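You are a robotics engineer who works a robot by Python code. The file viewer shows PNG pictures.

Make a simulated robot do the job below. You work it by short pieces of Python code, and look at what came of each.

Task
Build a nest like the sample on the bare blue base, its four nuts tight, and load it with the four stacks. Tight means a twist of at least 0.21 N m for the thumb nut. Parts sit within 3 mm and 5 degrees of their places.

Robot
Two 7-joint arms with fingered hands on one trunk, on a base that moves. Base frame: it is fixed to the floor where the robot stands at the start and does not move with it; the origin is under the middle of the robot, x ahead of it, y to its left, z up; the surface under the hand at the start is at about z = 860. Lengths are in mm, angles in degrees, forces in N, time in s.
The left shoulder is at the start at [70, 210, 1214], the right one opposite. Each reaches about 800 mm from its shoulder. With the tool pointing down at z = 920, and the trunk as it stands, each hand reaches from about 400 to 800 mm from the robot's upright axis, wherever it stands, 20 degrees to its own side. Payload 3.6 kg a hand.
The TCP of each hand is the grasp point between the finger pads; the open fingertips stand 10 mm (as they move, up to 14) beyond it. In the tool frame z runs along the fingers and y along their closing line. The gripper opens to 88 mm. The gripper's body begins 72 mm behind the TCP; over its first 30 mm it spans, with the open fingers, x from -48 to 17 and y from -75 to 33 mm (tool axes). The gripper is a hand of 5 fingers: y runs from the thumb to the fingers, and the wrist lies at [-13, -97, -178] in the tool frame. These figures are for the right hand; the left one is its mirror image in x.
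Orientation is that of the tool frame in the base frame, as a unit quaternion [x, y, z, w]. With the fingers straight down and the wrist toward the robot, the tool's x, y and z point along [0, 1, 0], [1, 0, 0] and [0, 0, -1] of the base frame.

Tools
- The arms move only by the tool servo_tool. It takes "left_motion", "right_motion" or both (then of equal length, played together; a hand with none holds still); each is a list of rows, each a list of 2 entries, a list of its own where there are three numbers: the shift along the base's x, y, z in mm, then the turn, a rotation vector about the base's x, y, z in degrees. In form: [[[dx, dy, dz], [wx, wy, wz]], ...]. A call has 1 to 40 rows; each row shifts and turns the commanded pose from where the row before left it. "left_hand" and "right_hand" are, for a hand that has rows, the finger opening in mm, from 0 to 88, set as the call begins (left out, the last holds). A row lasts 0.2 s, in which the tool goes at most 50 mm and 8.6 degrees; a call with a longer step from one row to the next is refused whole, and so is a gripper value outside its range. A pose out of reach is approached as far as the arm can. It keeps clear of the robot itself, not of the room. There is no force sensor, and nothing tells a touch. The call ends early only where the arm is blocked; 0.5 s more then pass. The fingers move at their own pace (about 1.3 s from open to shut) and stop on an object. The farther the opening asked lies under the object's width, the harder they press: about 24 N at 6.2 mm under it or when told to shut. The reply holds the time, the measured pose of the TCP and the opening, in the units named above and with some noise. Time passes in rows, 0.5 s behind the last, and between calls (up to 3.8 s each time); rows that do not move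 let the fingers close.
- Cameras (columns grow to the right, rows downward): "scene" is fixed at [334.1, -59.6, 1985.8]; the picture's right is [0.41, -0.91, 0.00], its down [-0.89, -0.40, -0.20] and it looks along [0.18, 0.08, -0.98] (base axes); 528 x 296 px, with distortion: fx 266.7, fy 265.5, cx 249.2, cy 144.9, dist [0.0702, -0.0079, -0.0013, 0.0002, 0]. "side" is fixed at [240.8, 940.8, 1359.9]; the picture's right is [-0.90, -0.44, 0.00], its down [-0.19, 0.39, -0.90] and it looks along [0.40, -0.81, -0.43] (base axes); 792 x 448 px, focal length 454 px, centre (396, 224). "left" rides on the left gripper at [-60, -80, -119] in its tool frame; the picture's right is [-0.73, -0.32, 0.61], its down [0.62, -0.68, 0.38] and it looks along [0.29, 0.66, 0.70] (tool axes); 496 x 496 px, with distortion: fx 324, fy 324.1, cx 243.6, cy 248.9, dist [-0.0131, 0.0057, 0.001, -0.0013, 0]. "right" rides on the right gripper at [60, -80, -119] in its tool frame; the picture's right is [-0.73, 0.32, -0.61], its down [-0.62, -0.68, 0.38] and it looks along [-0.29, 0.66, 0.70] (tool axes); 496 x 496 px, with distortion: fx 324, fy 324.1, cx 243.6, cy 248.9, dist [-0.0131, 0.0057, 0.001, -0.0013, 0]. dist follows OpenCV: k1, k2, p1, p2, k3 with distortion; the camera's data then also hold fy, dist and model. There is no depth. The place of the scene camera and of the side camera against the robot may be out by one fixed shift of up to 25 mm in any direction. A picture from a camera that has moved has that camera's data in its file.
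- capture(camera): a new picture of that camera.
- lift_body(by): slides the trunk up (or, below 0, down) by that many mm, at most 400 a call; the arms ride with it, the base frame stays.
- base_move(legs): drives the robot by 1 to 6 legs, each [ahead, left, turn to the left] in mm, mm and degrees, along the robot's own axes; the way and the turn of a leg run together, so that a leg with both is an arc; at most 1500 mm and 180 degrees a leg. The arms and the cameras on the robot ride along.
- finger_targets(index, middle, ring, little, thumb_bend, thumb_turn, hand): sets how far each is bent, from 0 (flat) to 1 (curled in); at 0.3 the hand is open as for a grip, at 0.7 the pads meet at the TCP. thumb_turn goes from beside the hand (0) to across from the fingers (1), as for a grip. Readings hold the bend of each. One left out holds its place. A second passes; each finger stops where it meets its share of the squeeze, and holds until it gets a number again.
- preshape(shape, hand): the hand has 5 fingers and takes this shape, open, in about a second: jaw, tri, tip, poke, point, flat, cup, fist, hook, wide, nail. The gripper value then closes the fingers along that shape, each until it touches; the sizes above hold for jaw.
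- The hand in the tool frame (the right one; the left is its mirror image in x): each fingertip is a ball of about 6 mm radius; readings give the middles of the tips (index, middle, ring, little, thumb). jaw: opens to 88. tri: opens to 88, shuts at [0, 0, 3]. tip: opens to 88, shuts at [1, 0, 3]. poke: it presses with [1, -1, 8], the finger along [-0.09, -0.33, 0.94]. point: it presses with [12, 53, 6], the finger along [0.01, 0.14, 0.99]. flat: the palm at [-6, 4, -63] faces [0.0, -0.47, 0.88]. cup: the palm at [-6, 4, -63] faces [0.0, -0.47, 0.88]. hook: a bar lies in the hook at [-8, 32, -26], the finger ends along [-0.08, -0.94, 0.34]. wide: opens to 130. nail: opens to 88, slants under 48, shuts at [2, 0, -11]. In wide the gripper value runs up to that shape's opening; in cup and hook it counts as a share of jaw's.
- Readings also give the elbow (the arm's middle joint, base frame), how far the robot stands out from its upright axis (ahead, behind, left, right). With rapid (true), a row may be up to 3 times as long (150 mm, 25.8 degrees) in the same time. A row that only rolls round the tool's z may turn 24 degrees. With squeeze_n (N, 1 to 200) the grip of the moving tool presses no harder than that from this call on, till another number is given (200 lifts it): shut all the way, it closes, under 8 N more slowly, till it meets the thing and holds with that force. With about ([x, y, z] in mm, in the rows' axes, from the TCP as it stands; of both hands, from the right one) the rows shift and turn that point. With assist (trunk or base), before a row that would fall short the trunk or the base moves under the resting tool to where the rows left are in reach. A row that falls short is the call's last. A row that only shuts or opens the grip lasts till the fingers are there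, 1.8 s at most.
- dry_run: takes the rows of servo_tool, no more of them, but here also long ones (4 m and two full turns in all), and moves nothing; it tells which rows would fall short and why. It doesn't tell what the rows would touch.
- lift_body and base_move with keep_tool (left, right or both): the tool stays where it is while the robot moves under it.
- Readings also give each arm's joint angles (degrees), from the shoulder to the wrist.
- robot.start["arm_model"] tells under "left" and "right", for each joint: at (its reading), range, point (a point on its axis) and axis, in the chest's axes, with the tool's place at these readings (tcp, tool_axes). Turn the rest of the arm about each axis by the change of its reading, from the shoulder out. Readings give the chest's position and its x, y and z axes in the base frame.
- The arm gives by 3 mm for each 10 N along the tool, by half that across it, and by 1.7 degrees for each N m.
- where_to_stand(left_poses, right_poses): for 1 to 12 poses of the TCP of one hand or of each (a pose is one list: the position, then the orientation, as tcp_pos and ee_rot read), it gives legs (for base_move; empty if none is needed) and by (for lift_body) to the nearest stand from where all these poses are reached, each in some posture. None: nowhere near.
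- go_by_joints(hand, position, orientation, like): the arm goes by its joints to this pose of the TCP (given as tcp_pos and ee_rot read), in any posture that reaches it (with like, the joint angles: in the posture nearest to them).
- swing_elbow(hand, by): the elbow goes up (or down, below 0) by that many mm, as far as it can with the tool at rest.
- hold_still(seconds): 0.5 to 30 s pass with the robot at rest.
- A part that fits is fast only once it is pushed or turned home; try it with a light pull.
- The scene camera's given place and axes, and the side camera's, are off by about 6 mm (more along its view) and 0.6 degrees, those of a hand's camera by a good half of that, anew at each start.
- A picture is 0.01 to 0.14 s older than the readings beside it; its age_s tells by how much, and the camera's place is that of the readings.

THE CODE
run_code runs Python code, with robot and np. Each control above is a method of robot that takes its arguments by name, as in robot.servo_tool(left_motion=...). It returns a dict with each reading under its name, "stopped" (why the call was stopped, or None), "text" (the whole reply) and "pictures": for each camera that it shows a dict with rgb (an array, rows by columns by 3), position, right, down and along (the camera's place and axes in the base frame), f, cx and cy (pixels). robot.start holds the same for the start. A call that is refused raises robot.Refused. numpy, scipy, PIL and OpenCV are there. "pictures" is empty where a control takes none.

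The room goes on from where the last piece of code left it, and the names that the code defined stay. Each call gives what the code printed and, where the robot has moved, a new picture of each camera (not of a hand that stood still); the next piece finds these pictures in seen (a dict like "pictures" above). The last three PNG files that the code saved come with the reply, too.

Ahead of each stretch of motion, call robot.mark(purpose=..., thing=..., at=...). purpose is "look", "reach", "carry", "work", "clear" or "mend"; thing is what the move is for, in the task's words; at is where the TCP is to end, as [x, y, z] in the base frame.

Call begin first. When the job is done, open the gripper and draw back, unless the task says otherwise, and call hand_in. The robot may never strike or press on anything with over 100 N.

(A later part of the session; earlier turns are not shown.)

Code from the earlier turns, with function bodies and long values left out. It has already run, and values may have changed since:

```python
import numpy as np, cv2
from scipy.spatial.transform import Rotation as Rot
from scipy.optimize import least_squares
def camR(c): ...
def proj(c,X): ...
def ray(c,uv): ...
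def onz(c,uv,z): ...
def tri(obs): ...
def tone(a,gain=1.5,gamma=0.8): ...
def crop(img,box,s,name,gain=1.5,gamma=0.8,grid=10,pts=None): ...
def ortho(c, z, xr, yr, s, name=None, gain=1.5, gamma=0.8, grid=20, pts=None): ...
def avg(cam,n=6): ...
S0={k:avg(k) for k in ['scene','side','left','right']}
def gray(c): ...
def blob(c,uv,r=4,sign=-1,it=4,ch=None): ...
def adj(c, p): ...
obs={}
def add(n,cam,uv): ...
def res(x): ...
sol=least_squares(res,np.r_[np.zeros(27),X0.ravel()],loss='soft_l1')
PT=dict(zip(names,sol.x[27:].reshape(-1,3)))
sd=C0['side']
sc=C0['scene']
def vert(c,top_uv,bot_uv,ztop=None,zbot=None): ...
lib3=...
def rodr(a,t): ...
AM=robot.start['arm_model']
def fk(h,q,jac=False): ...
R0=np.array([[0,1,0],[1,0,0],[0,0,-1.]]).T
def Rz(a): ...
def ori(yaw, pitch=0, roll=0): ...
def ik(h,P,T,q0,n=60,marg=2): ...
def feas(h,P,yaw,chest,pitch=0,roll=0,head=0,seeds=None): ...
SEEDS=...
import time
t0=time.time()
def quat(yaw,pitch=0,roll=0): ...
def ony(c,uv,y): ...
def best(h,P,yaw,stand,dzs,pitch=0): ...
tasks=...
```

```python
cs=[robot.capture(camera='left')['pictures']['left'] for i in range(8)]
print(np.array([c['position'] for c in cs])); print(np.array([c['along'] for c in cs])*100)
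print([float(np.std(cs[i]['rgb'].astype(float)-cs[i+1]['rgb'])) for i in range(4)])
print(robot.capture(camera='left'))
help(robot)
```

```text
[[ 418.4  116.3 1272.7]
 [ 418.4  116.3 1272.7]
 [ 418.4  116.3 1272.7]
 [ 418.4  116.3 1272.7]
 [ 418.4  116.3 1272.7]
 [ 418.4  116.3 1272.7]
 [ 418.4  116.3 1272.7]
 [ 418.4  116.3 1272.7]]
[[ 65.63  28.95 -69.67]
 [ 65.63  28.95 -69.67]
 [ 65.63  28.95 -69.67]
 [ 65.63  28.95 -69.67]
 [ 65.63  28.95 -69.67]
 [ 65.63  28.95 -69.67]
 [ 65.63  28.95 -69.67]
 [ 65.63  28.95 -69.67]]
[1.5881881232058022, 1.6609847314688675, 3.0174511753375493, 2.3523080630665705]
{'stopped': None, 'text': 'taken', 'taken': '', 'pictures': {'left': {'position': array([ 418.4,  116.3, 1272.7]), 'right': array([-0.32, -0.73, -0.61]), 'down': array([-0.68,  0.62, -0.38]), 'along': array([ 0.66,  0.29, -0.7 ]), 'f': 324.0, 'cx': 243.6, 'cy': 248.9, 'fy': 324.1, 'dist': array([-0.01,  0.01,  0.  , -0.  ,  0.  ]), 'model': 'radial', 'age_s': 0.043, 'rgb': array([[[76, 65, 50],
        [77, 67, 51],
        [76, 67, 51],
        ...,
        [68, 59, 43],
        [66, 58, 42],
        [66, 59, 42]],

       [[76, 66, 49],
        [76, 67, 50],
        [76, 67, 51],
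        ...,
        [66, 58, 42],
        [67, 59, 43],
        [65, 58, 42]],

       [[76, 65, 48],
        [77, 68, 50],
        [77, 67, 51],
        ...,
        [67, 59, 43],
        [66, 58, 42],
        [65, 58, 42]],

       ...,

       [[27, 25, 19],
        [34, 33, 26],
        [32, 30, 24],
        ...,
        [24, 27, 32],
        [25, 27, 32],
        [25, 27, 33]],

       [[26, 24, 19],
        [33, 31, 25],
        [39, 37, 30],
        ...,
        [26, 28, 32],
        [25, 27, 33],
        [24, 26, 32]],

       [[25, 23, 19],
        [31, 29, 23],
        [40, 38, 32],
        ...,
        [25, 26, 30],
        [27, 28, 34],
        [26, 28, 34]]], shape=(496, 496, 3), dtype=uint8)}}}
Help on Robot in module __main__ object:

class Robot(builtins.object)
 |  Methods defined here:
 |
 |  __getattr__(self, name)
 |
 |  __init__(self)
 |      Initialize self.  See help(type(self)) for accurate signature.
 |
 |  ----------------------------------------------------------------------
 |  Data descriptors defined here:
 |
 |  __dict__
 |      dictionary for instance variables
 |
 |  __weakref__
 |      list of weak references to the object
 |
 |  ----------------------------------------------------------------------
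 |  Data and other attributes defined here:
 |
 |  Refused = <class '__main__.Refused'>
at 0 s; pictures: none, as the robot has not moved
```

```python
lib4=r'''
from scipy.spatial.transform import Slerp
from scipy.ndimage import uniform_filter1d
LAST={}; CMD={}; LOG=[]
def pose(h,rd=None):
    rd=rd or LAST['rd']; return np.array(rd[h+'_tcp_pos'],float),Rot.from_quat(rd[h+'_ee_rot']).as_matrix()
def ypr(R):
    e=Rot.from_matrix(R@R0.T).as_euler('ZXY',degrees=True); return np.array([e[0],-e[2],e[1]])
def sync(h=None):
    for k in ([h] if h else ['left','right']): CMD[k]=pose(k)
def upd(rd,show=('left','right')):
    LAST['rd']=rd; LOG.append({k:v for k,v in rd.items() if k not in('pictures',)})
    if rd.get('stopped'): print('STOPPED:',rd['stopped'])
    for h in show:
        p,R=pose(h); s='t=%.1f %s pos %s ypr %s gap %.1f'%(rd['time'],h,p,ypr(R).round(2),rd[h+'_finger_gap'])
        if h in CMD: s+=' err %s rot %s'%((p-CMD[h][0]).round(1),np.degrees(Rot.from_matrix(R@CMD[h][1].T).as_rotvec()).round(2))
        print(s)
    return rd
def path(h,wps,v=40,w=8,blend=25,n=None):
    P=[CMD[h][0]];Rs=[CMD[h][1]]
    for wp in wps:
        p,R=wp if isinstance(wp,tuple) and len(wp)==2 else (wp,None)
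        P.append(P[-1] if p is None else np.array(p,float)); Rs.append(Rs[-1] if R is None else R)
    ds=[max(np.linalg.norm(P[i+1]-P[i])/v,np.degrees(Rot.from_matrix(Rs[i+1]@Rs[i].T).magnitude())/w,1e-4) for i in range(len(P)-1)]
    s=np.r_[0,np.cumsum(ds)]; M=600; ss=np.linspace(0,s[-1],M)
    pp=np.stack([np.interp(ss,s,[p[k] for p in P]) for k in range(3)],1)
    k=int(min(blend/v/s[-1]*M,M//4))
    if len(P)>2 and k>1:
        ext=np.r_[2*pp[0]-pp[k:0:-1],pp,2*pp[-1]-pp[-2:-k-2:-1]]; pp=uniform_filter1d(ext,2*k+1,axis=0)[k:-k]
    sl=Slerp(s,Rot.from_matrix(np.array(Rs)))
    need=int(np.ceil(s[-1]+(1.2 if s[-1]>1.5 else 0)))
    N=n or max(need,1)
    wt=np.ones(N)
    if N>=3: wt[0]=0.5; wt[-1]=0.35
    u=np.r_[0,np.cumsum(wt)]/wt.sum()*s[-1]; u=np.clip(u,0,s[-1])
    q=np.stack([np.interp(u,ss,pp[:,k]) for k in range(3)],1); q[0]=P[0]; q[-1]=P[-1]; RR=sl(u)
    rows=[[[float(t) for t in q[i+1]-q[i]],[float(t) for t in np.degrees((RR[i+1]*RR[i].inv()).as_rotvec())]] for i in range(N)]
    return rows,(P[-1],Rs[-1])
Z=[[0.,0.,0.],[0.,0.,0.]]
def mv(left=None,right=None,lg=None,rg=None,v=40,w=8,blend=25,dry=False,pad=0,pre=0,quiet=False,**kw):
    W={h:x for h,x in (('left',left),('right',right)) if x is not None}
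    N=max(len(path(h,x,v,w,blend)[0]) for h,x in W.items()); a={}; E={}
    for h,x in W.items():
        rows,E[h]=path(h,x,v,w,blend,N); a[h+'_motion']=[Z]*pre+rows+[Z]*pad
    if dry:
        r=robot.dry_run(**a); print(N,'rows:',r['text']); return r
    if lg is not None: a['left_hand']=float(lg)
    if rg is not None: a['right_hand']=float(rg)
    rd=robot.servo_tool(**a,**kw)
    for h in W: CMD[h]=E[h]
    upd(rd,[] if quiet else list(W))
    extra=[l for l in rd['text'].split('\n') if not l.startswith(('time','left_','right_','trunk','robot x','stands','chest'))]
    if extra: print(extra)
    return rd
def m1(h,wps,g=None,**kw): return mv(**{h:wps,('lg' if h=='left' else 'rg'):g},**kw)
def rel(h,d=(0,0,0),dyaw=0): return (CMD[h][0]+np.array(d,float),Rz(dyaw)@CMD[h][1])
def grip(h,g,**kw):
    rd=robot.servo_tool(**{h+'_motion':[Z],h+'_hand':float(g)},**kw); upd(rd,[h]); print(' tips',np.array(rd[h+'_fingertips']).tolist()); return rd
def snap(cam,n=4):
    cs=[robot.capture(camera=cam)['pictures'][cam] for i in range(n)]
    c=dict(cs[-1]); c['rgb']=np.mean([k['rgb'].astype(np.float32) for k in cs],0); c['cam']=cam
    if cam in('left','right'): c['tcp']=pose(cam); c['tips']=np.array(LAST['rd'][cam+'_fingertips']); c['cmd']=CMD.get(cam)
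    return c
'''
open('lib.py','a').write(lib4); exec(lib4)
LAST['rd']=robot.start
for h in ['left','right']: S0[h]['tcp']=pose(h); S0[h]['cam']=h
robot.mark(purpose='reach',thing='green strip',at=[742,44,875])
rd=robot.base_move(legs=[[75,0,0]]); upd(rd); print(rd['text']); sync()
V={'L0':S0['left'],'R0':S0['right'],'L1':snap('left'),'R1':snap('right')}
mv(left=[((660,105,1020),ori(-25)),((742,44,930),ori(-41)),((742,44,873),ori(-41))],dry=True)
```

```text
t=1.9 left pos [ 574.   178.  1154.8] ypr [-0.    0.08 -0.08] gap 87.6
t=1.9 right pos [ 510.2 -321.7 1255.4] ypr [ 0.16 -0.08  0.08] gap 87.7
time: 1.9
left_tcp_pos: [574.0, 178.0, 1154.8]
left_ee_rot: [0.707, 0.707, 0.0, 0.001]
left_finger_gap: 87.6
left_shape: jaw
left_bend: [0.3, 0.3, 0.3, 0.3, 0.3, 0.97]
left_fingertips: [[-4.9, 48.6, 1.5], [8.7, 50.6, 3.4], [22.8, 50.3, 0.5], [36.0, 48.2, -16.4], [-0.6, -49.8, 0.8]]
left_joint angles: [113.0, 54.4, -93.9, 119.8, 75.2, -80.9, 67.0]
left_elbow: [329.9, 444.1, 1292.1]
right_tcp_pos: [510.2, -321.7, 1255.4]
right_ee_rot: [0.706, 0.708, 0.0, -0.001]
right_finger_gap: 87.7
right_shape: jaw
right_bend: [0.3, 0.3, 0.3, 0.3, 0.3, 0.97]
right_fingertips: [[5.1, 48.9, 2.6], [-8.9, 49.6, 2.9], [-23.3, 50.1, 0.3], [-36.6, 48.3, -16.1], [-0.4, -49.7, 1.2]]
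right_joint angles: [6.5, 121.9, 18.1, 116.1, 109.2, -64.5, 35.2]
right_elbow: [152.4, -465.0, 1387.7]
trunk travel left (down, up): [-750.0, 190.0]
robot x, y, heading: [74.0, 3.0, -0.2]
stands out: [561.0, 267.0, 506.0, 545.0]
chest position: [75.5, -0.6, 1213.4]
chest axes: [[1.0, 0.0, -0.0007], [0.0, 1.0, 0.0004], [0.0007, -0.0004, 1.0]]
11 rows: every row is in reach
left fingertips at the last pose, as now bent (base frame): [[775.0, 8.0, 870.0], [785.0, 18.0, 869.0], [794.0, 28.0, 872.0], [801.0, 39.0, 888.0], [704.0, 76.0, 871.0]]
at 2 s; pictures: scene, right, left, side
```

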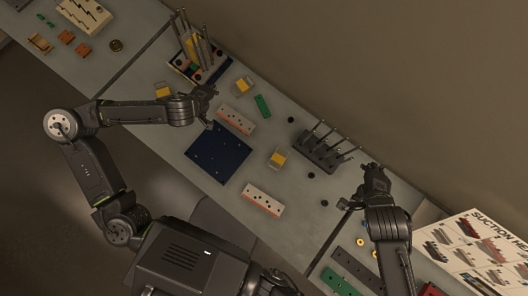

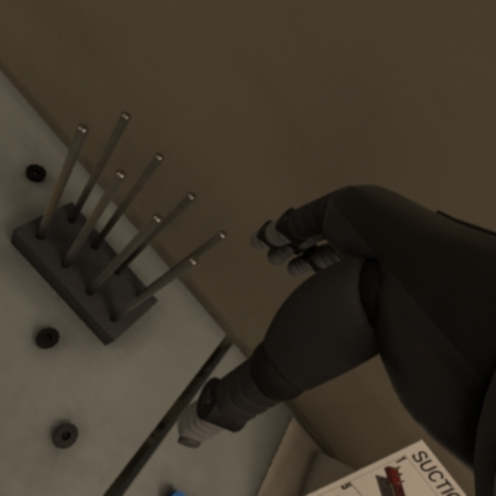

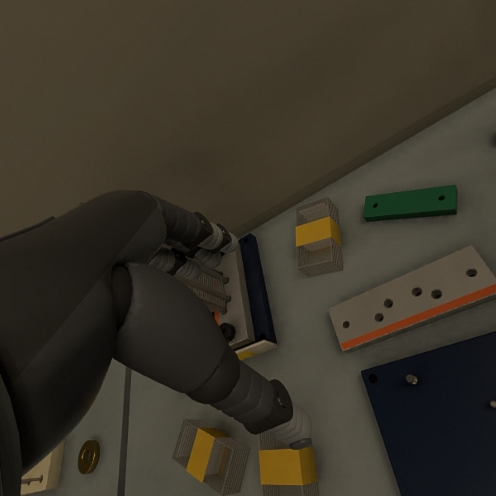

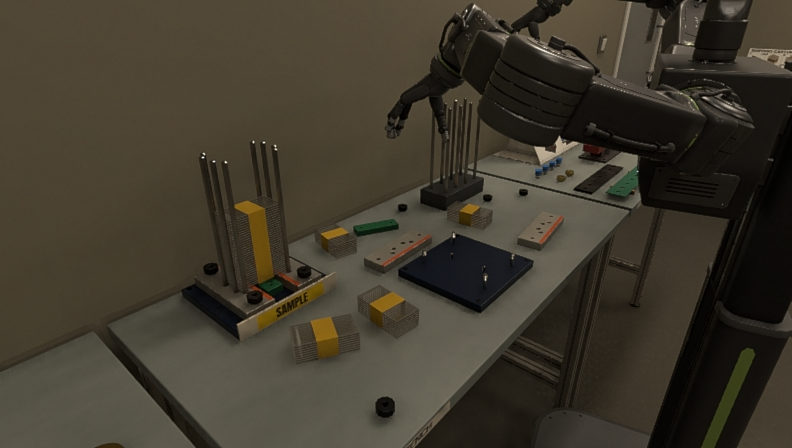

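```python
robot.mark(purpose='reach',thing='green strip',at=[742,44,875])
rd=robot.preshape(shape='tri',hand='left'); upd(rd,['left']); print(rd['left_fingertips'],rd['left_bend'])
rd=mv(left=[((670,98,1010),ori(-24))],lg=56); print(rd['left_fingertips'],rd['left_bend'])
V['L2']=snap('left')
crop(V['L2'],(0,0,496,496),2,'a.png',gain=2.2,grid=20)
```

```text
t=2.8 left pos [ 573.5  176.8 1153.5] ypr [ 0.   -0.08 -0.08] gap 86.1 err [-0.5 -1.2 -1.3] rot [ 0.    0.16 -0.  ]
[[-6.6, 49.4, 1.9], [7.1, 50.0, 3.5], [20.8, -5.9, -43.0], [31.6, -7.4, -45.5], [-0.6, -49.8, 0.8]] [0.31, 0.3, 0.93, 0.92, 0.3, 0.97]
t=5.2 left pos [ 669.1   99.  1008.9] ypr [-23.67  -0.19   0.13] gap 56.5 err [-0.9  1.  -1.1] rot [0.19 0.12 0.33]
["left joints allow a turn about the tool's z of: [80.0, -100.0]"]
[[-6.9, 33.7, 4.0], [6.7, 34.2, 3.0], [21.1, -6.0, -45.7], [30.1, -6.5, -52.1], [0.4, -34.8, 3.3]] [0.44, 0.45, 0.95, 0.96, 0.44, 0.99]
at 5 s; pictures: scene, left, side, a.png
```

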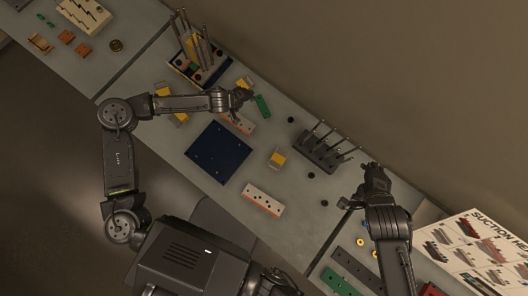

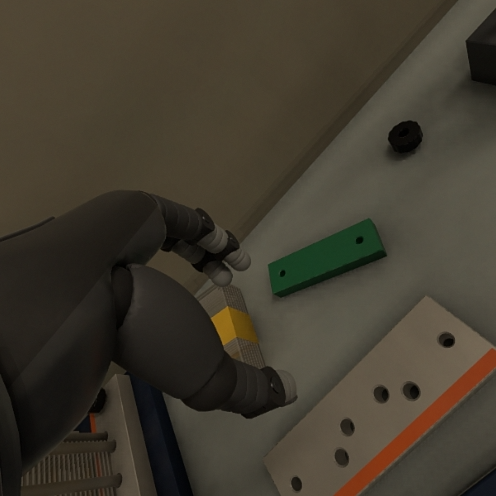

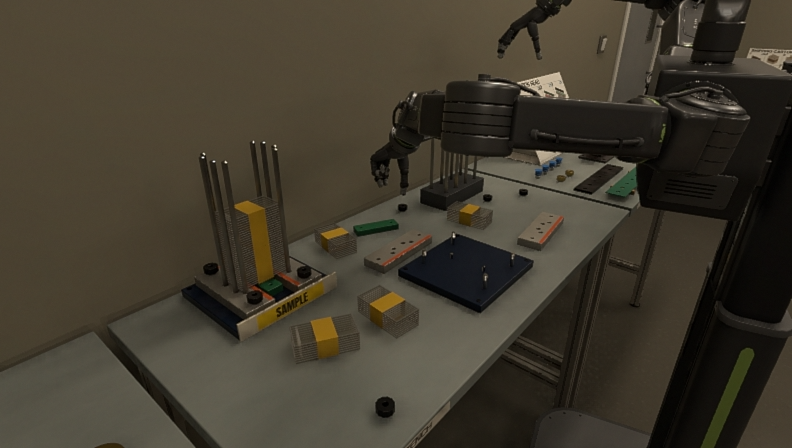

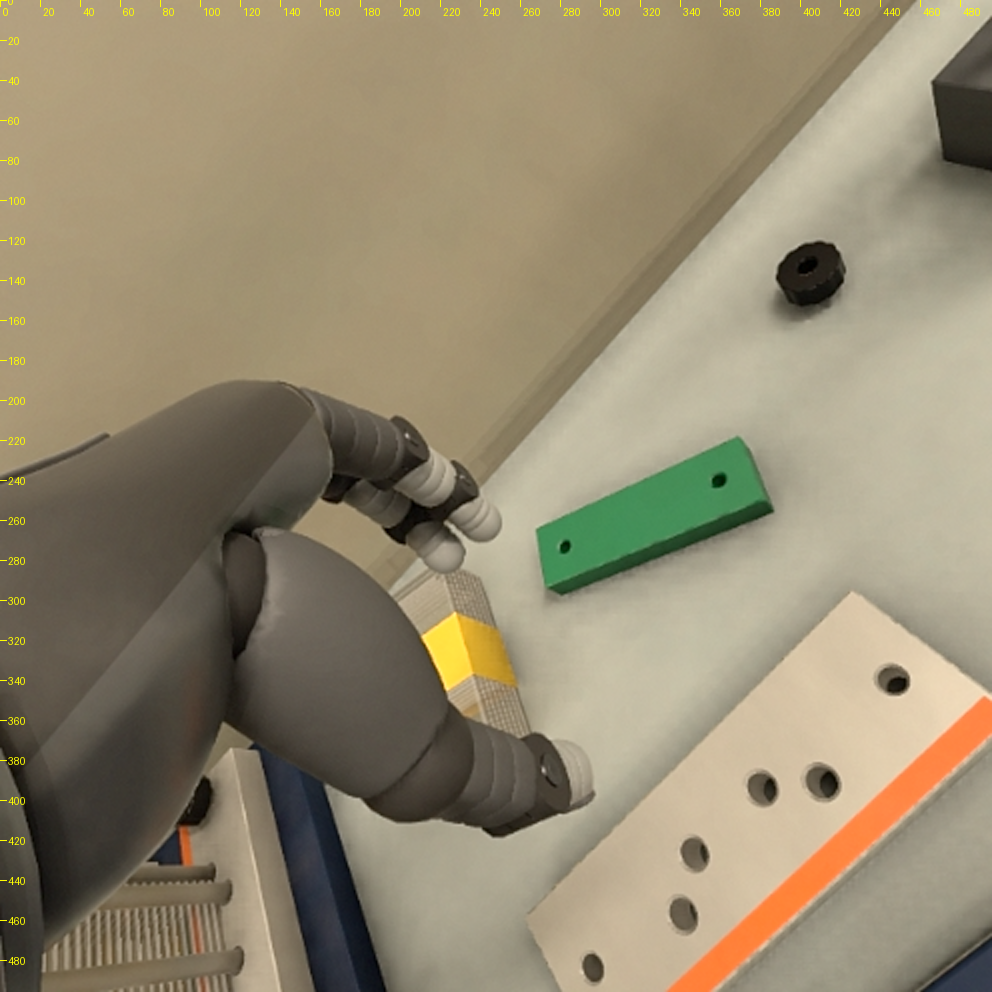

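```python
lib5=r'''
from scipy.ndimage import map_coordinates, gaussian_filter1d
HE={'left':np.zeros(6),'right':np.zeros(6),'side':np.zeros(6),'scene':np.zeros(6)}
def cal(c,he=None,dp=None):
    # hand-eye correction (tool frame) and optional correction of the tool's pose (base frame, about the TCP)
    k=c['cam']; he=HE[k] if he is None else he
    if k in('side','scene'): return adj(c,he)
    P,T=c['tcp']; d=adj(c,np.r_[T@he[:3],T@he[3:]])
    dp=c.get('dp') if dp is None else dp
    if dp is not None:
        R=Rot.from_rotvec(np.radians(dp[3:])).as_matrix()
        d['position']=P+dp[:3]+R@(d['position']-P)
        for a in['right','down','along']: d[a]=R@d[a]
    return d
def tcpof(c):
    P,T=c['tcp']; dp=c.get('dp')
    if dp is None: return P,T
    return P+dp[:3],Rot.from_rotvec(np.radians(dp[3:])).as_matrix()@T
def samp(g,uv): return map_coordinates(g,[uv[...,1],uv[...,0]],order=3,mode='nearest')
def circ(c,X,r,dr=2.0,sign=1,ch=None,arc=(0,360),fixr=False,it=3,n=48,ret=False):
    # edge of a level circle; sign=+1: brighter outside
    g=gray(c) if ch is None else c['rgb'][...,ch].astype(np.float32)
    from scipy.ndimage import spline_filter
    g=spline_filter(g,3); X=np.array(X,float); th=np.radians(np.linspace(arc[0],arc[1],n,endpoint=False)); D=np.c_[np.cos(th),np.sin(th),0*th]
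    for k in range(it):
        rr=np.arange(max(r-dr,0.1),r+dr,0.05); uv=proj(c,X+D[:,None]*rr[None,:,None])
        I=map_coordinates(g,[uv[...,1],uv[...,0]],order=3,mode='nearest',prefilter=False)
        G=gaussian_filter1d(I,4,axis=1,order=1,mode='nearest'); G=G*sign if sign else np.abs(G)
        j=G.argmax(1); E=X[:2]+D[:,:2]*rr[j][:,None]; ok=(j>1)&(j<len(rr)-2)&(uv[...,0].max(1)<c['rgb'].shape[1]-1)&(uv[...,1].max(1)<c['rgb'].shape[0]-1)&(uv.min((1,2))>0)
        if ok.sum()<8: break
        f=lambda p:np.linalg.norm(E[ok]-p[:2],axis=1)-(r if fixr else p[2])
        s=least_squares(f,[X[0],X[1],r],loss='cauchy',f_scale=0.15); X[:2]=s.x[:2]
        if not fixr: r=s.x[2]
        rms=float(np.median(np.abs(s.fun)))
    else:
        return X,r,rms
    return X,r,9.
OBS=[]   # (view name, point name, uv, sigma)
def ob(vn,pn,uv,sg=0.4):
    OBS[:]=[o for o in OBS if (o[0],o[1])!=(vn,pn)]; OBS.append((vn,pn,np.array(uv,float),sg))
'''
open('lib.py','a').write(lib5); exec(lib5)
S0['side']['cam']='side';S0['scene']['cam']='scene'; V['side0']=S0['side']; V['scene0']=S0['scene']
for n in obs:
    for c,uv in obs[n].items(): ob({'left':'L0','right':'R0','side':'side0','scene':'scene0'}[c],n,uv,0.3 if n[0] in 'ABG' else 0.6)
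c=V['L2']
for n,uv in [('G0',(282,273)),('G1',(359.3,240)),('A0',(296,484)),('A1',(341.7,457.3)),('A2',(347,427)),('A3',(381,394)),('A4',(411.3,391)),('A5',(446.5,340))]:
    X,r,e=circ(c,onz(c,uv,PT[n][2]),3 if n[0]=='G' else 5,ch=1); print(n,X,PT[n],r,e); ob('L2',n,proj(c,X),0.25)
c=V['L1']
for n in ['G0','G1','A0','A1','A2','A3','A4','A5']:
    uv=blob(c,proj(c,PT[n]),4 if n[0]=='G' else 5.5,ch=1); print(n,onz(c,uv,PT[n][2])-PT[n]); ob('L1',n,uv,0.3)
c=V['L2'];P,T=c['tcp']
crop(c,(195,225,315,425),5,'a.png',gain=2.5,pts=[proj(c,P+T@t) for t in c['tips']])
crop(c,(320,310,480,480),6,'b.png',gain=2.0)
crop(c,(260,110,430,305),5,'c.png',gain=3.0)
```

```text
G0 [768.1   76.8  876.29] [768.2   73.99 876.29] 3.141851466773342 0.10252820214791503
G1 [716.63  16.68 876.31] [715.95  13.79 876.31] 3.2233322567788356 0.09139375630401037
A0 [652.72 198.81 879.85] [652.46 197.77 879.85] 4.291038256971466 0.09046812837260898
A1 [637.45 160.94 879.82] [636.83 159.79 879.82] 5.033057721625363 0.12239251326382705
A2 [644.65 142.82 879.81] [644.3  141.27 879.81] 5.123246302300652 0.11021040129534176
A3 [637.65 109.9  879.85] [637.13 108.08 879.85] 5.240554224742917 0.20384515009668247
A4 [623.89  95.94 879.83] [622.91  94.37 879.83] 5.316507910228062 0.19258745306167935
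A5 [622.38  55.56 879.85] [621.33  53.56 879.85] 4.629843057150045 0.11927659420660364
G0 [0.36 2.48 0.  ]
G1 [0.85 2.19 0.  ]
A0 [0.08 1.53 0.  ]
A1 [0.38 1.45 0.  ]
A2 [0.51 1.72 0.  ]
A3 [0.45 1.84 0.  ]
A4 [0.69 1.77 0.  ]
A5 [0.89 1.96 0.  ]
at 5 s; pictures: a.png, b.png, c.png
```

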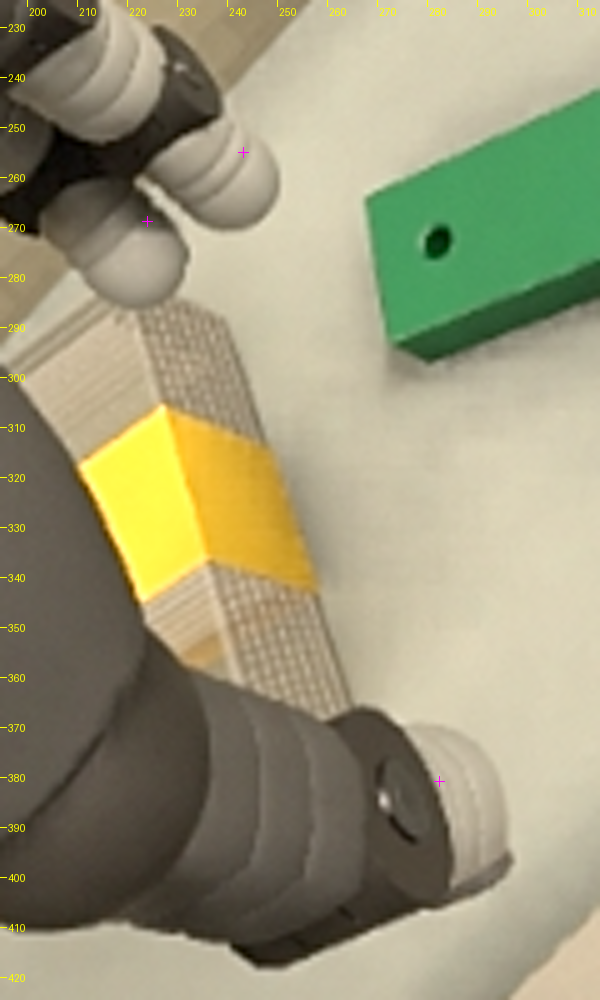

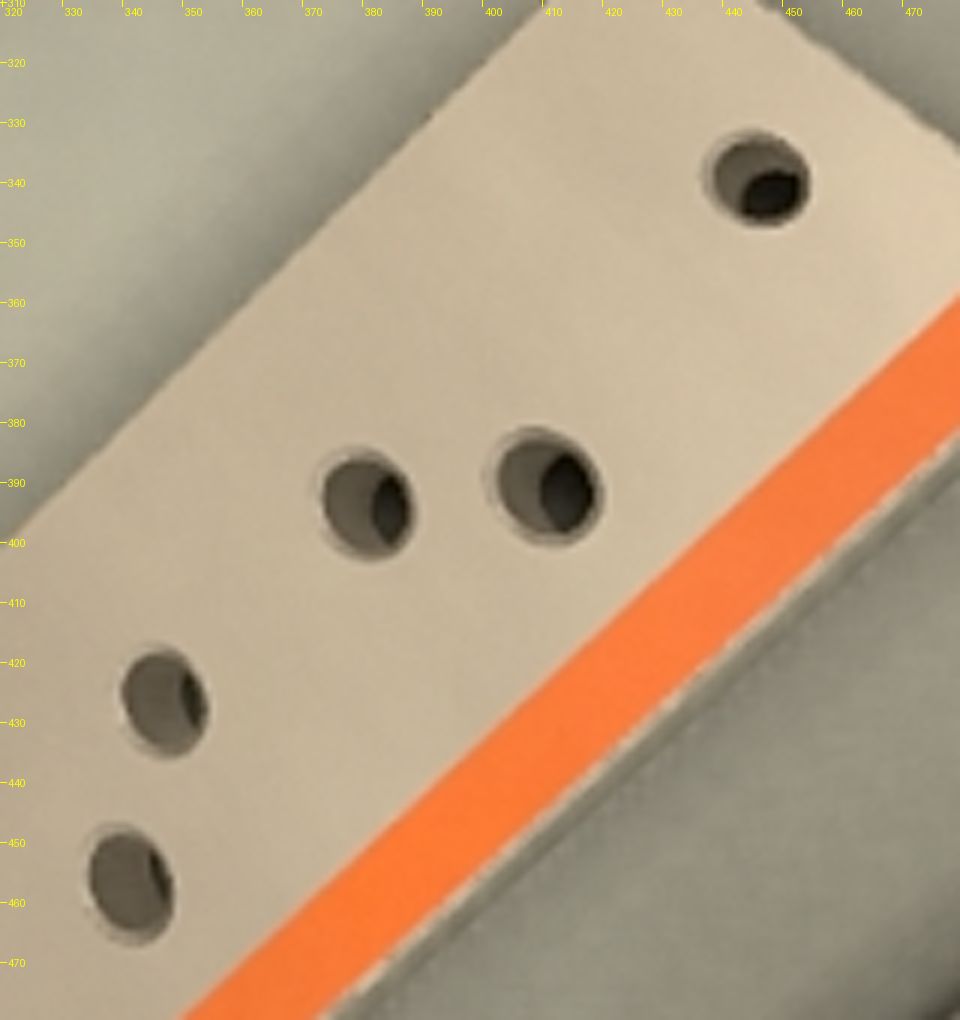

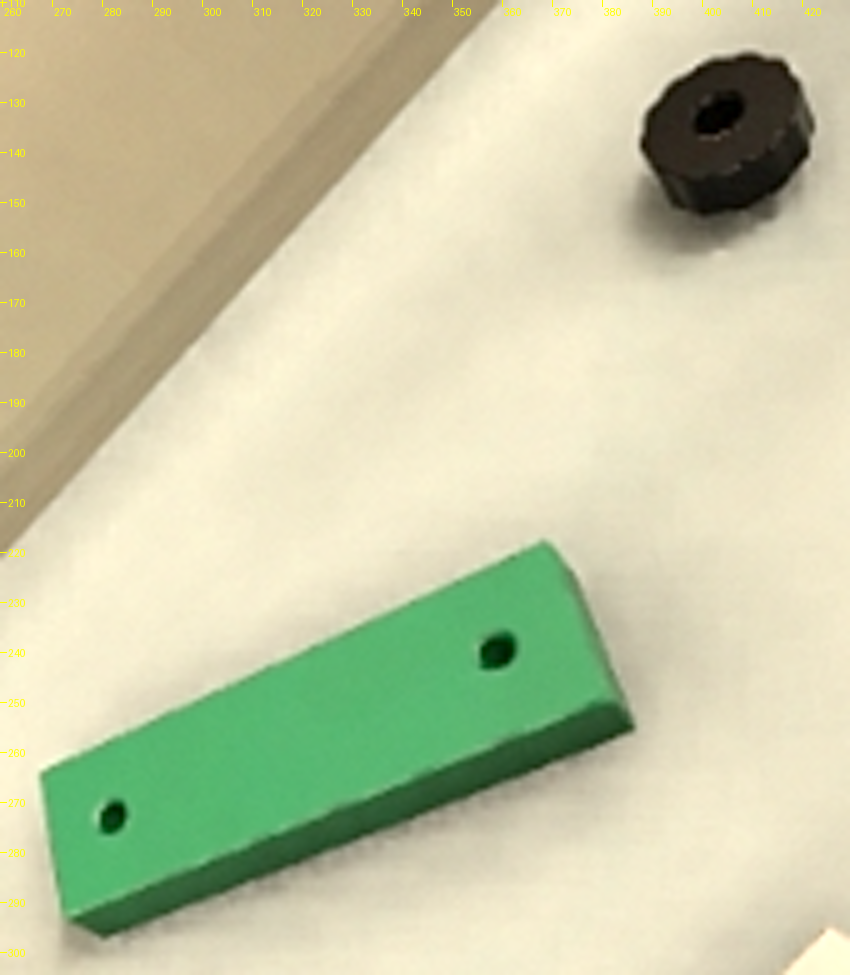

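```python
lib6=r'''
from scipy.sparse import lil_matrix
TOBS=[]  # (view, tool point, uv, sigma)
ZG=[]    # (names, sigma): points at one height
EXTRA=[] # functions of the point dict
def ba(verbose=True,sp=0.4,sr=0.1):
    cnt={}
    for o in OBS: cnt[o[1]]=cnt.get(o[1],0)+1
    names=[n for n in cnt if n in PT]; O=[o for o in OBS if o[1] in names]
    vs=sorted({o[0] for o in O}|{o[0] for o in TOBS}); hv=[v for v in vs if V[v]['cam'] in('left','right')]
    cams=['left','right','side','scene']; ix={n:i for i,n in enumerate(names)}; n0=27+6*len(hv)
    byv={v:[o for o in O if o[0]==v] for v in vs}
    arr={v:(np.array([ix[o[1]] for o in L],int),np.array([o[2] for o in L]).reshape(-1,2),np.array([o[3] for o in L])) for v,L in byv.items()}
    Xp=np.array([PT[n] for n in names])
    def res(x,sep=False):
        he={c:x[6*i:6*i+6] for i,c in enumerate(cams)}; X=x[n0:].reshape(-1,3); r=[]; per={}
        for v in vs:
            dp=x[27+6*hv.index(v):33+6*hv.index(v)] if v in hv else None
            c=cal(V[v],he[V[v]['cam']],dp); i,uv,sg=arr[v]
            if len(i): e=proj(c,X[i])-uv; per[v]=e; r.append((e/sg[:,None]).ravel())
            for o in TOBS:
                if o[0]==v:
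                    P,T=V[v]['tcp']; e=proj(cal(V[v],he[V[v]['cam']],np.zeros(6)),P+T@o[1])-o[2]; r.append(e/o[3]); per.setdefault('tip '+v,[]).append(e)
            if dp is not None: k=V[v].get('sig',1); r.append(dp[:3]/sp/k); r.append(dp[3:]/sr/k)
        sh=x[24:27]
        r+=[he['left'][:3]/2.5,he['left'][3:]/0.3,he['right'][:3]/2.5,he['right'][3:]/0.3,(he['side'][:3]-sh)/5,he['side'][3:]/0.5,(he['scene'][:3]-sh)/5,he['scene'][3:]/0.5,sh/12]
        for g,sg in ZG:
            z=np.array([X[ix[n],2] for n in g if n in ix])
            if len(z)>1: r.append((z-z.mean())/sg)
        D={n:X[i] for n,i in ix.items()}
        for f in EXTRA: r.append(np.atleast_1d(f(D)))
        r.append(((X-Xp)/50).ravel())
        return per if sep else np.concatenate(r)
    x0=np.r_[np.concatenate([HE[c] for c in cams]),HE['side'][:3],np.concatenate([V[v].get('dp',np.zeros(6)) for v in hv]),Xp.ravel()]
    s=least_squares(res,x0,loss='soft_l1',f_scale=2,max_nfev=25,diff_step=None,x_scale='jac')
    x=s.x; cov=np.linalg.pinv(s.jac.T@s.jac); sd_=np.sqrt(np.diag(cov))
    for i,c in enumerate(cams): HE[c]=x[6*i:6*i+6].copy()
    for i,v in enumerate(hv): V[v]['dp']=x[27+6*i:33+6*i].copy()
    for n,i in ix.items(): PT[n]=x[n0+3*i:n0+3*i+3].copy()
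    if verbose:
        print('cost',round(s.cost,1),'n',len(s.fun)-len(x))
        for i,c in enumerate(cams[:2]): print(c,HE[c],'+-',sd_[6*i:6*i+6])
        per=res(x,True)
        for v in vs[-99:]:
            if v in per:
                e=np.linalg.norm(per[v],axis=1); j=e.argmax()
                if verbose>1 or e.max()>1.2: print(' ',v,'rms %.2f max %.2f %s'%(np.sqrt((e**2).mean()),e.max(),byv[v][j][1]),V[v].get('dp',''))
        if verbose>1: print({k:np.array(e).round(1).tolist() for k,e in per.items() if k.startswith('tip')})
'''
open('lib.py','a').write(lib6); exec(lib6)
HE['side']=sol.x[12:18].copy(); HE['scene']=sol.x[18:24].copy()
ZG[:]=[([n for n in PT if n[0] in k],s) for k,s in [('AB',0.1),('t',0.5),('f',0.4),('n',0.5),('s',0.3),('G',0.1),('d',0.3),('k',0.3)]]
t=V['L2']['tips']
TOBS[:]=[('L2',t[0],np.array([240.7,260.7]),2.5),('L2',t[1],np.array([221.7,275.7]),2.5),('L2',t[4],np.array([284.5,383]),3.5)]
ba(2)
for n in ['G0','G1','A0','A5','dF','dN']: print(n,PT[n])
g=(PT['G0']+PT['G1'])/2; a=np.degrees(np.arctan2(*(PT['G0']-PT['G1'])[1::-1]))-90; print(g,a)
rd=mv(left=[((g[0],g[1],915),ori(a))]); print(rd['left_fingertips'])
V['L3']=c=snap('left')
crop(c,(0,0,496,496),2,'a.png',gain=2.2,grid=20,pts=[proj(cal(c),PT[n]) for n in ['G0','G1','A0','A1','A2','A3','A4','A5','n1']])
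```

```text
cost 13.6 n 307
left [-2.26  0.91 -0.86  0.06  0.21  0.25] +- [1.2  1.18 1.47 0.16 0.18 0.19]
right [ 0.61  0.63  0.13  0.1   0.05 -0.04] +- [1.86 1.93 1.84 0.19 0.21 0.22]
  L0 rms 0.12 max 0.21 A1 [ 0.06  0.1  -0.11  0.05 -0.01  0.03]
  L1 rms 0.12 max 0.18 A2 [-0.09 -0.05  0.03 -0.01  0.02  0.01]
  L2 rms 0.07 max 0.11 G1 [ 0.01 -0.06  0.07 -0.01  0.   -0.04]
  R0 rms 0.12 max 0.23 tN1 [ 0.02  0.02 -0.    0.    0.01  0.  ]
  scene0 rms 0.20 max 0.44 sNR 
  side0 rms 0.22 max 0.60 sNL 
{'tip L2': [[1.1, -1.0], [1.2, -2.3], [-3.4, 3.1]]}
G0 [770.03  74.24 874.9 ]
G1 [717.63  13.82 874.9 ]
A0 [654.31 198.29 878.4 ]
A5 [622.81  53.62 878.4 ]
dF [515.32 122.34 888.25]
dN [437.78 141.6  888.21]
[743.83  44.03 874.9 ] -40.935652042404435
t=6.8 left pos [743.7  42.1 914.1] ypr [-40.97  -0.15  -0.06] gap 56.5 err [-0.1 -1.9 -0.9] rot [ 0.06  0.15 -0.03]
["left joints allow a turn about the tool's z of: [30.0, -90.0]"]
[[-6.9, 33.7, 4.0], [6.7, 34.2, 3.0], [21.1, -6.0, -45.7], [30.1, -6.5, -52.1], [0.4, -34.8, 3.3]]
at 7 s; pictures: scene, left, side, a.png
```

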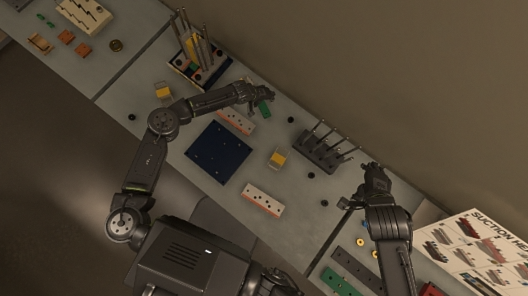

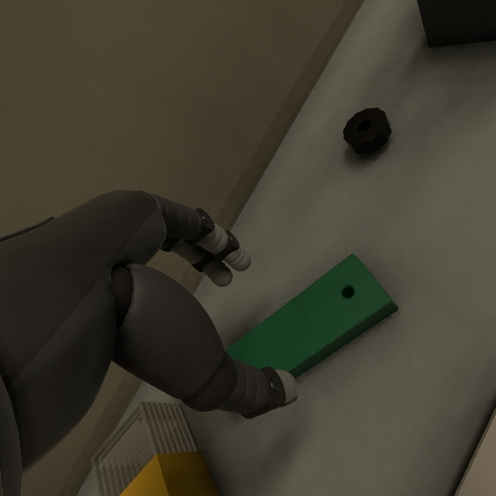

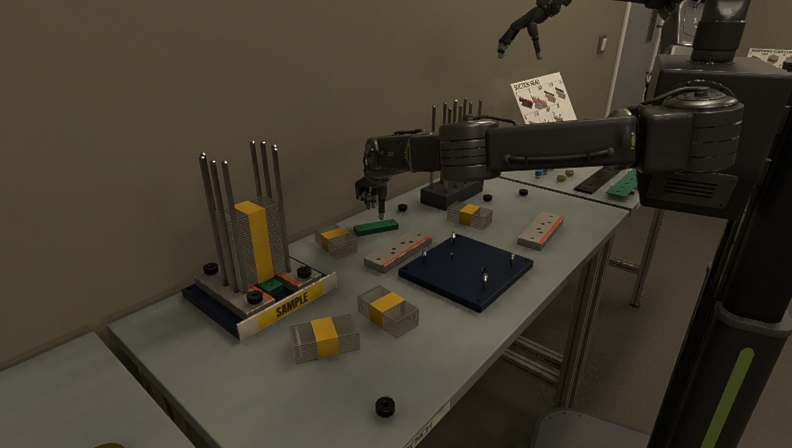

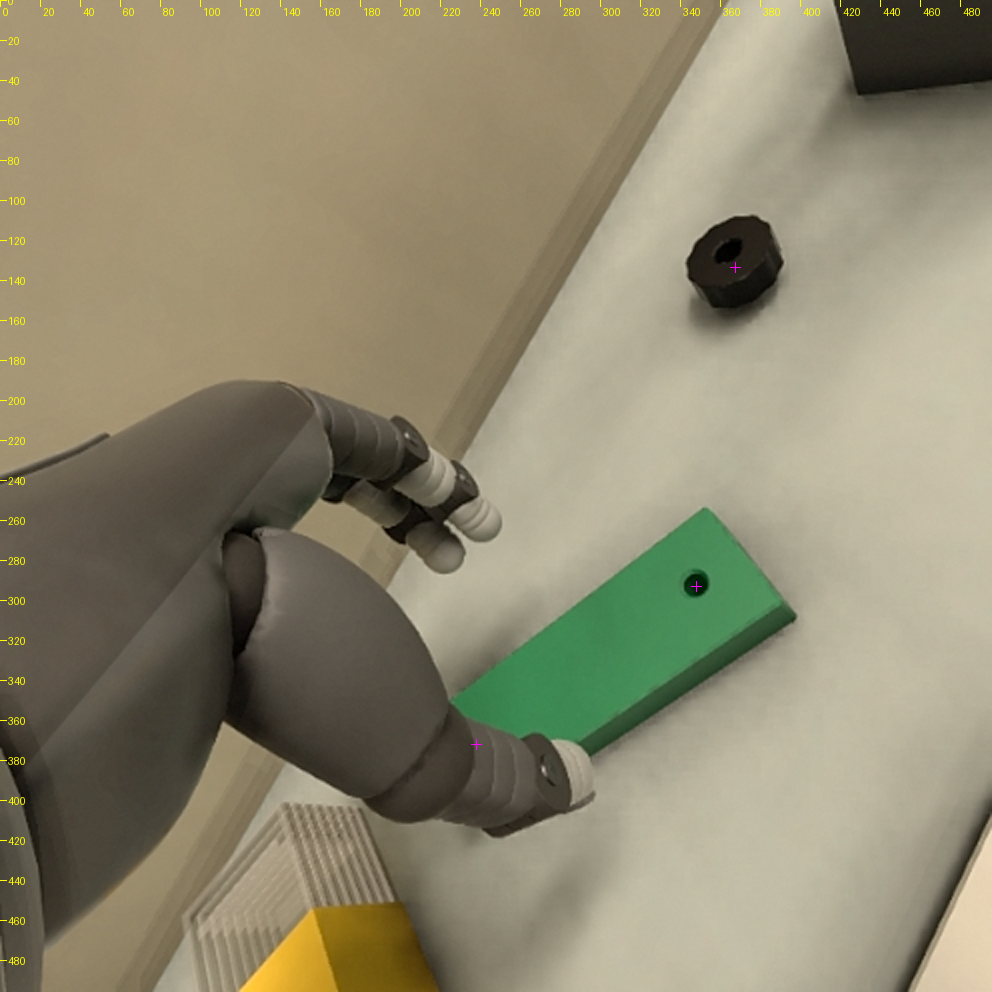

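```python
c=V['L3']; k=cal(c)
X,r,e=circ(k,PT['G1'],3.2,ch=1); print(X,r,e); ob('L3','G1',proj(k,X),0.25)
# nut n1: top hole
for vn,uv in [('L2',(403.5,132)),('L3',(364,125))]:
    k=cal(V[vn]); X,r,e=circ(k,onz(k,uv,876),4,dr=1.8); print(vn,X,r,e); ob(vn,'n1t',proj(k,X),0.5); PT['n1t']=X
ob('L0','n1t',(462.1,101.7),0.5)
ba(2)
for n in ['G0','G1','n1t','n1']: print(n,PT[n])
g=(PT['G0']+PT['G1'])/2; a=np.degrees(np.arctan2(*(PT['G0']-PT['G1'])[1::-1]))-90; print(g,a)
print('tcp',tcpof(c)[0],CMD['left'][0])
```

```text
[717.96  13.2  874.9 ] 3.2822766558176224 0.09201168960294281
L2 [736.18 -93.69 876.  ] 4.2915220284079645 0.19890239123278075
L3 [736.57 -94.2  876.  ] 4.429295511357226 0.1442021025293272
cost 14.1 n 315
left [-2.24  0.61 -0.95  0.02  0.18  0.29] +- [1.18 1.09 1.42 0.14 0.17 0.19]
right [ 0.36  0.52 -0.01  0.11  0.03 -0.02] +- [1.83 1.91 1.82 0.19 0.21 0.22]
  L0 rms 0.14 max 0.28 n1t [ 0.05  0.1  -0.14  0.07  0.01  0.02]
  L1 rms 0.12 max 0.19 A2 [-0.11 -0.04  0.04 -0.01  0.02  0.01]
  L2 rms 0.08 max 0.13 G1 [ 0.1  -0.21  0.1  -0.04 -0.01 -0.04]
  L3 rms 0.07 max 0.08 n1t [-0.05  0.13 -0.02 -0.    0.   -0.  ]
  R0 rms 0.12 max 0.23 tN1 [0.01 0.01 0.   0.   0.01 0.  ]
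  scene0 rms 0.20 max 0.44 sNR 
  side0 rms 0.21 max 0.60 sNL 
{'tip L2': [[1.0, -1.0], [1.1, -2.2], [-3.6, 2.8]]}
G0 [770.32  73.81 874.67]
G1 [717.84  13.3  874.66]
n1t [736.64 -94.69 875.58]
n1 [737.09 -94.66 867.95]
[744.08  43.55 874.67] -40.93786948628126
tcp [743.65  42.23 914.08] [743.83  44.03 915.  ]
at 7 s; pictures: none, as the robot has not moved
```

```python
mv(left=[((744.2,44.6,874),ori(-40.94))],v=25)
V['L4']=snap('left')
grip('left',0)
V['L5']=c=snap('left')
k=cal(c); X,r,e=circ(k,PT['G1'],3.2,ch=1); print(X,r,e)
k4=cal(V['L4']); print(circ(k4,PT['G1'],3.2,ch=1))
crop(c,(150,150,450,450),3.4,'a.png',gain=2.5,grid=20,pts=[proj(cal(c),PT[n]) for n in ['G0','G1','n1t']])
crop(snap('side'),(335,185,425,250),10,'b.png',gain=2)
```

```text
t=7.8 left pos [743.6  44.  873. ] ypr [-40.82  -0.1    0.05] gap 56.5 err [-0.6 -0.6 -1. ] rot [0.1  0.05 0.12]
["left joints allow a turn about the tool's z of: [20.0, 0.0]"]
t=10.0 left pos [743.7  44.1 872.9] ypr [-40.82  -0.1    0.05] gap 23.0 err [-0.5 -0.5 -1.1] rot [0.1  0.05 0.12]
 tips [[-6.5, 17.8, 2.7], [7.0, 17.9, 2.7], [21.4, -5.7, -50.8], [31.3, -6.2, -55.5], [0.2, -22.2, 3.4]]
[714.85  15.23 874.66] 3.272065023370379 0.054864281640458534
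(array([717.02,  13.16, 874.66]), np.float64(3.2803153506021796), 0.0815655165427247)
at 10 s; pictures: scene, left, side, a.png, b.png
```

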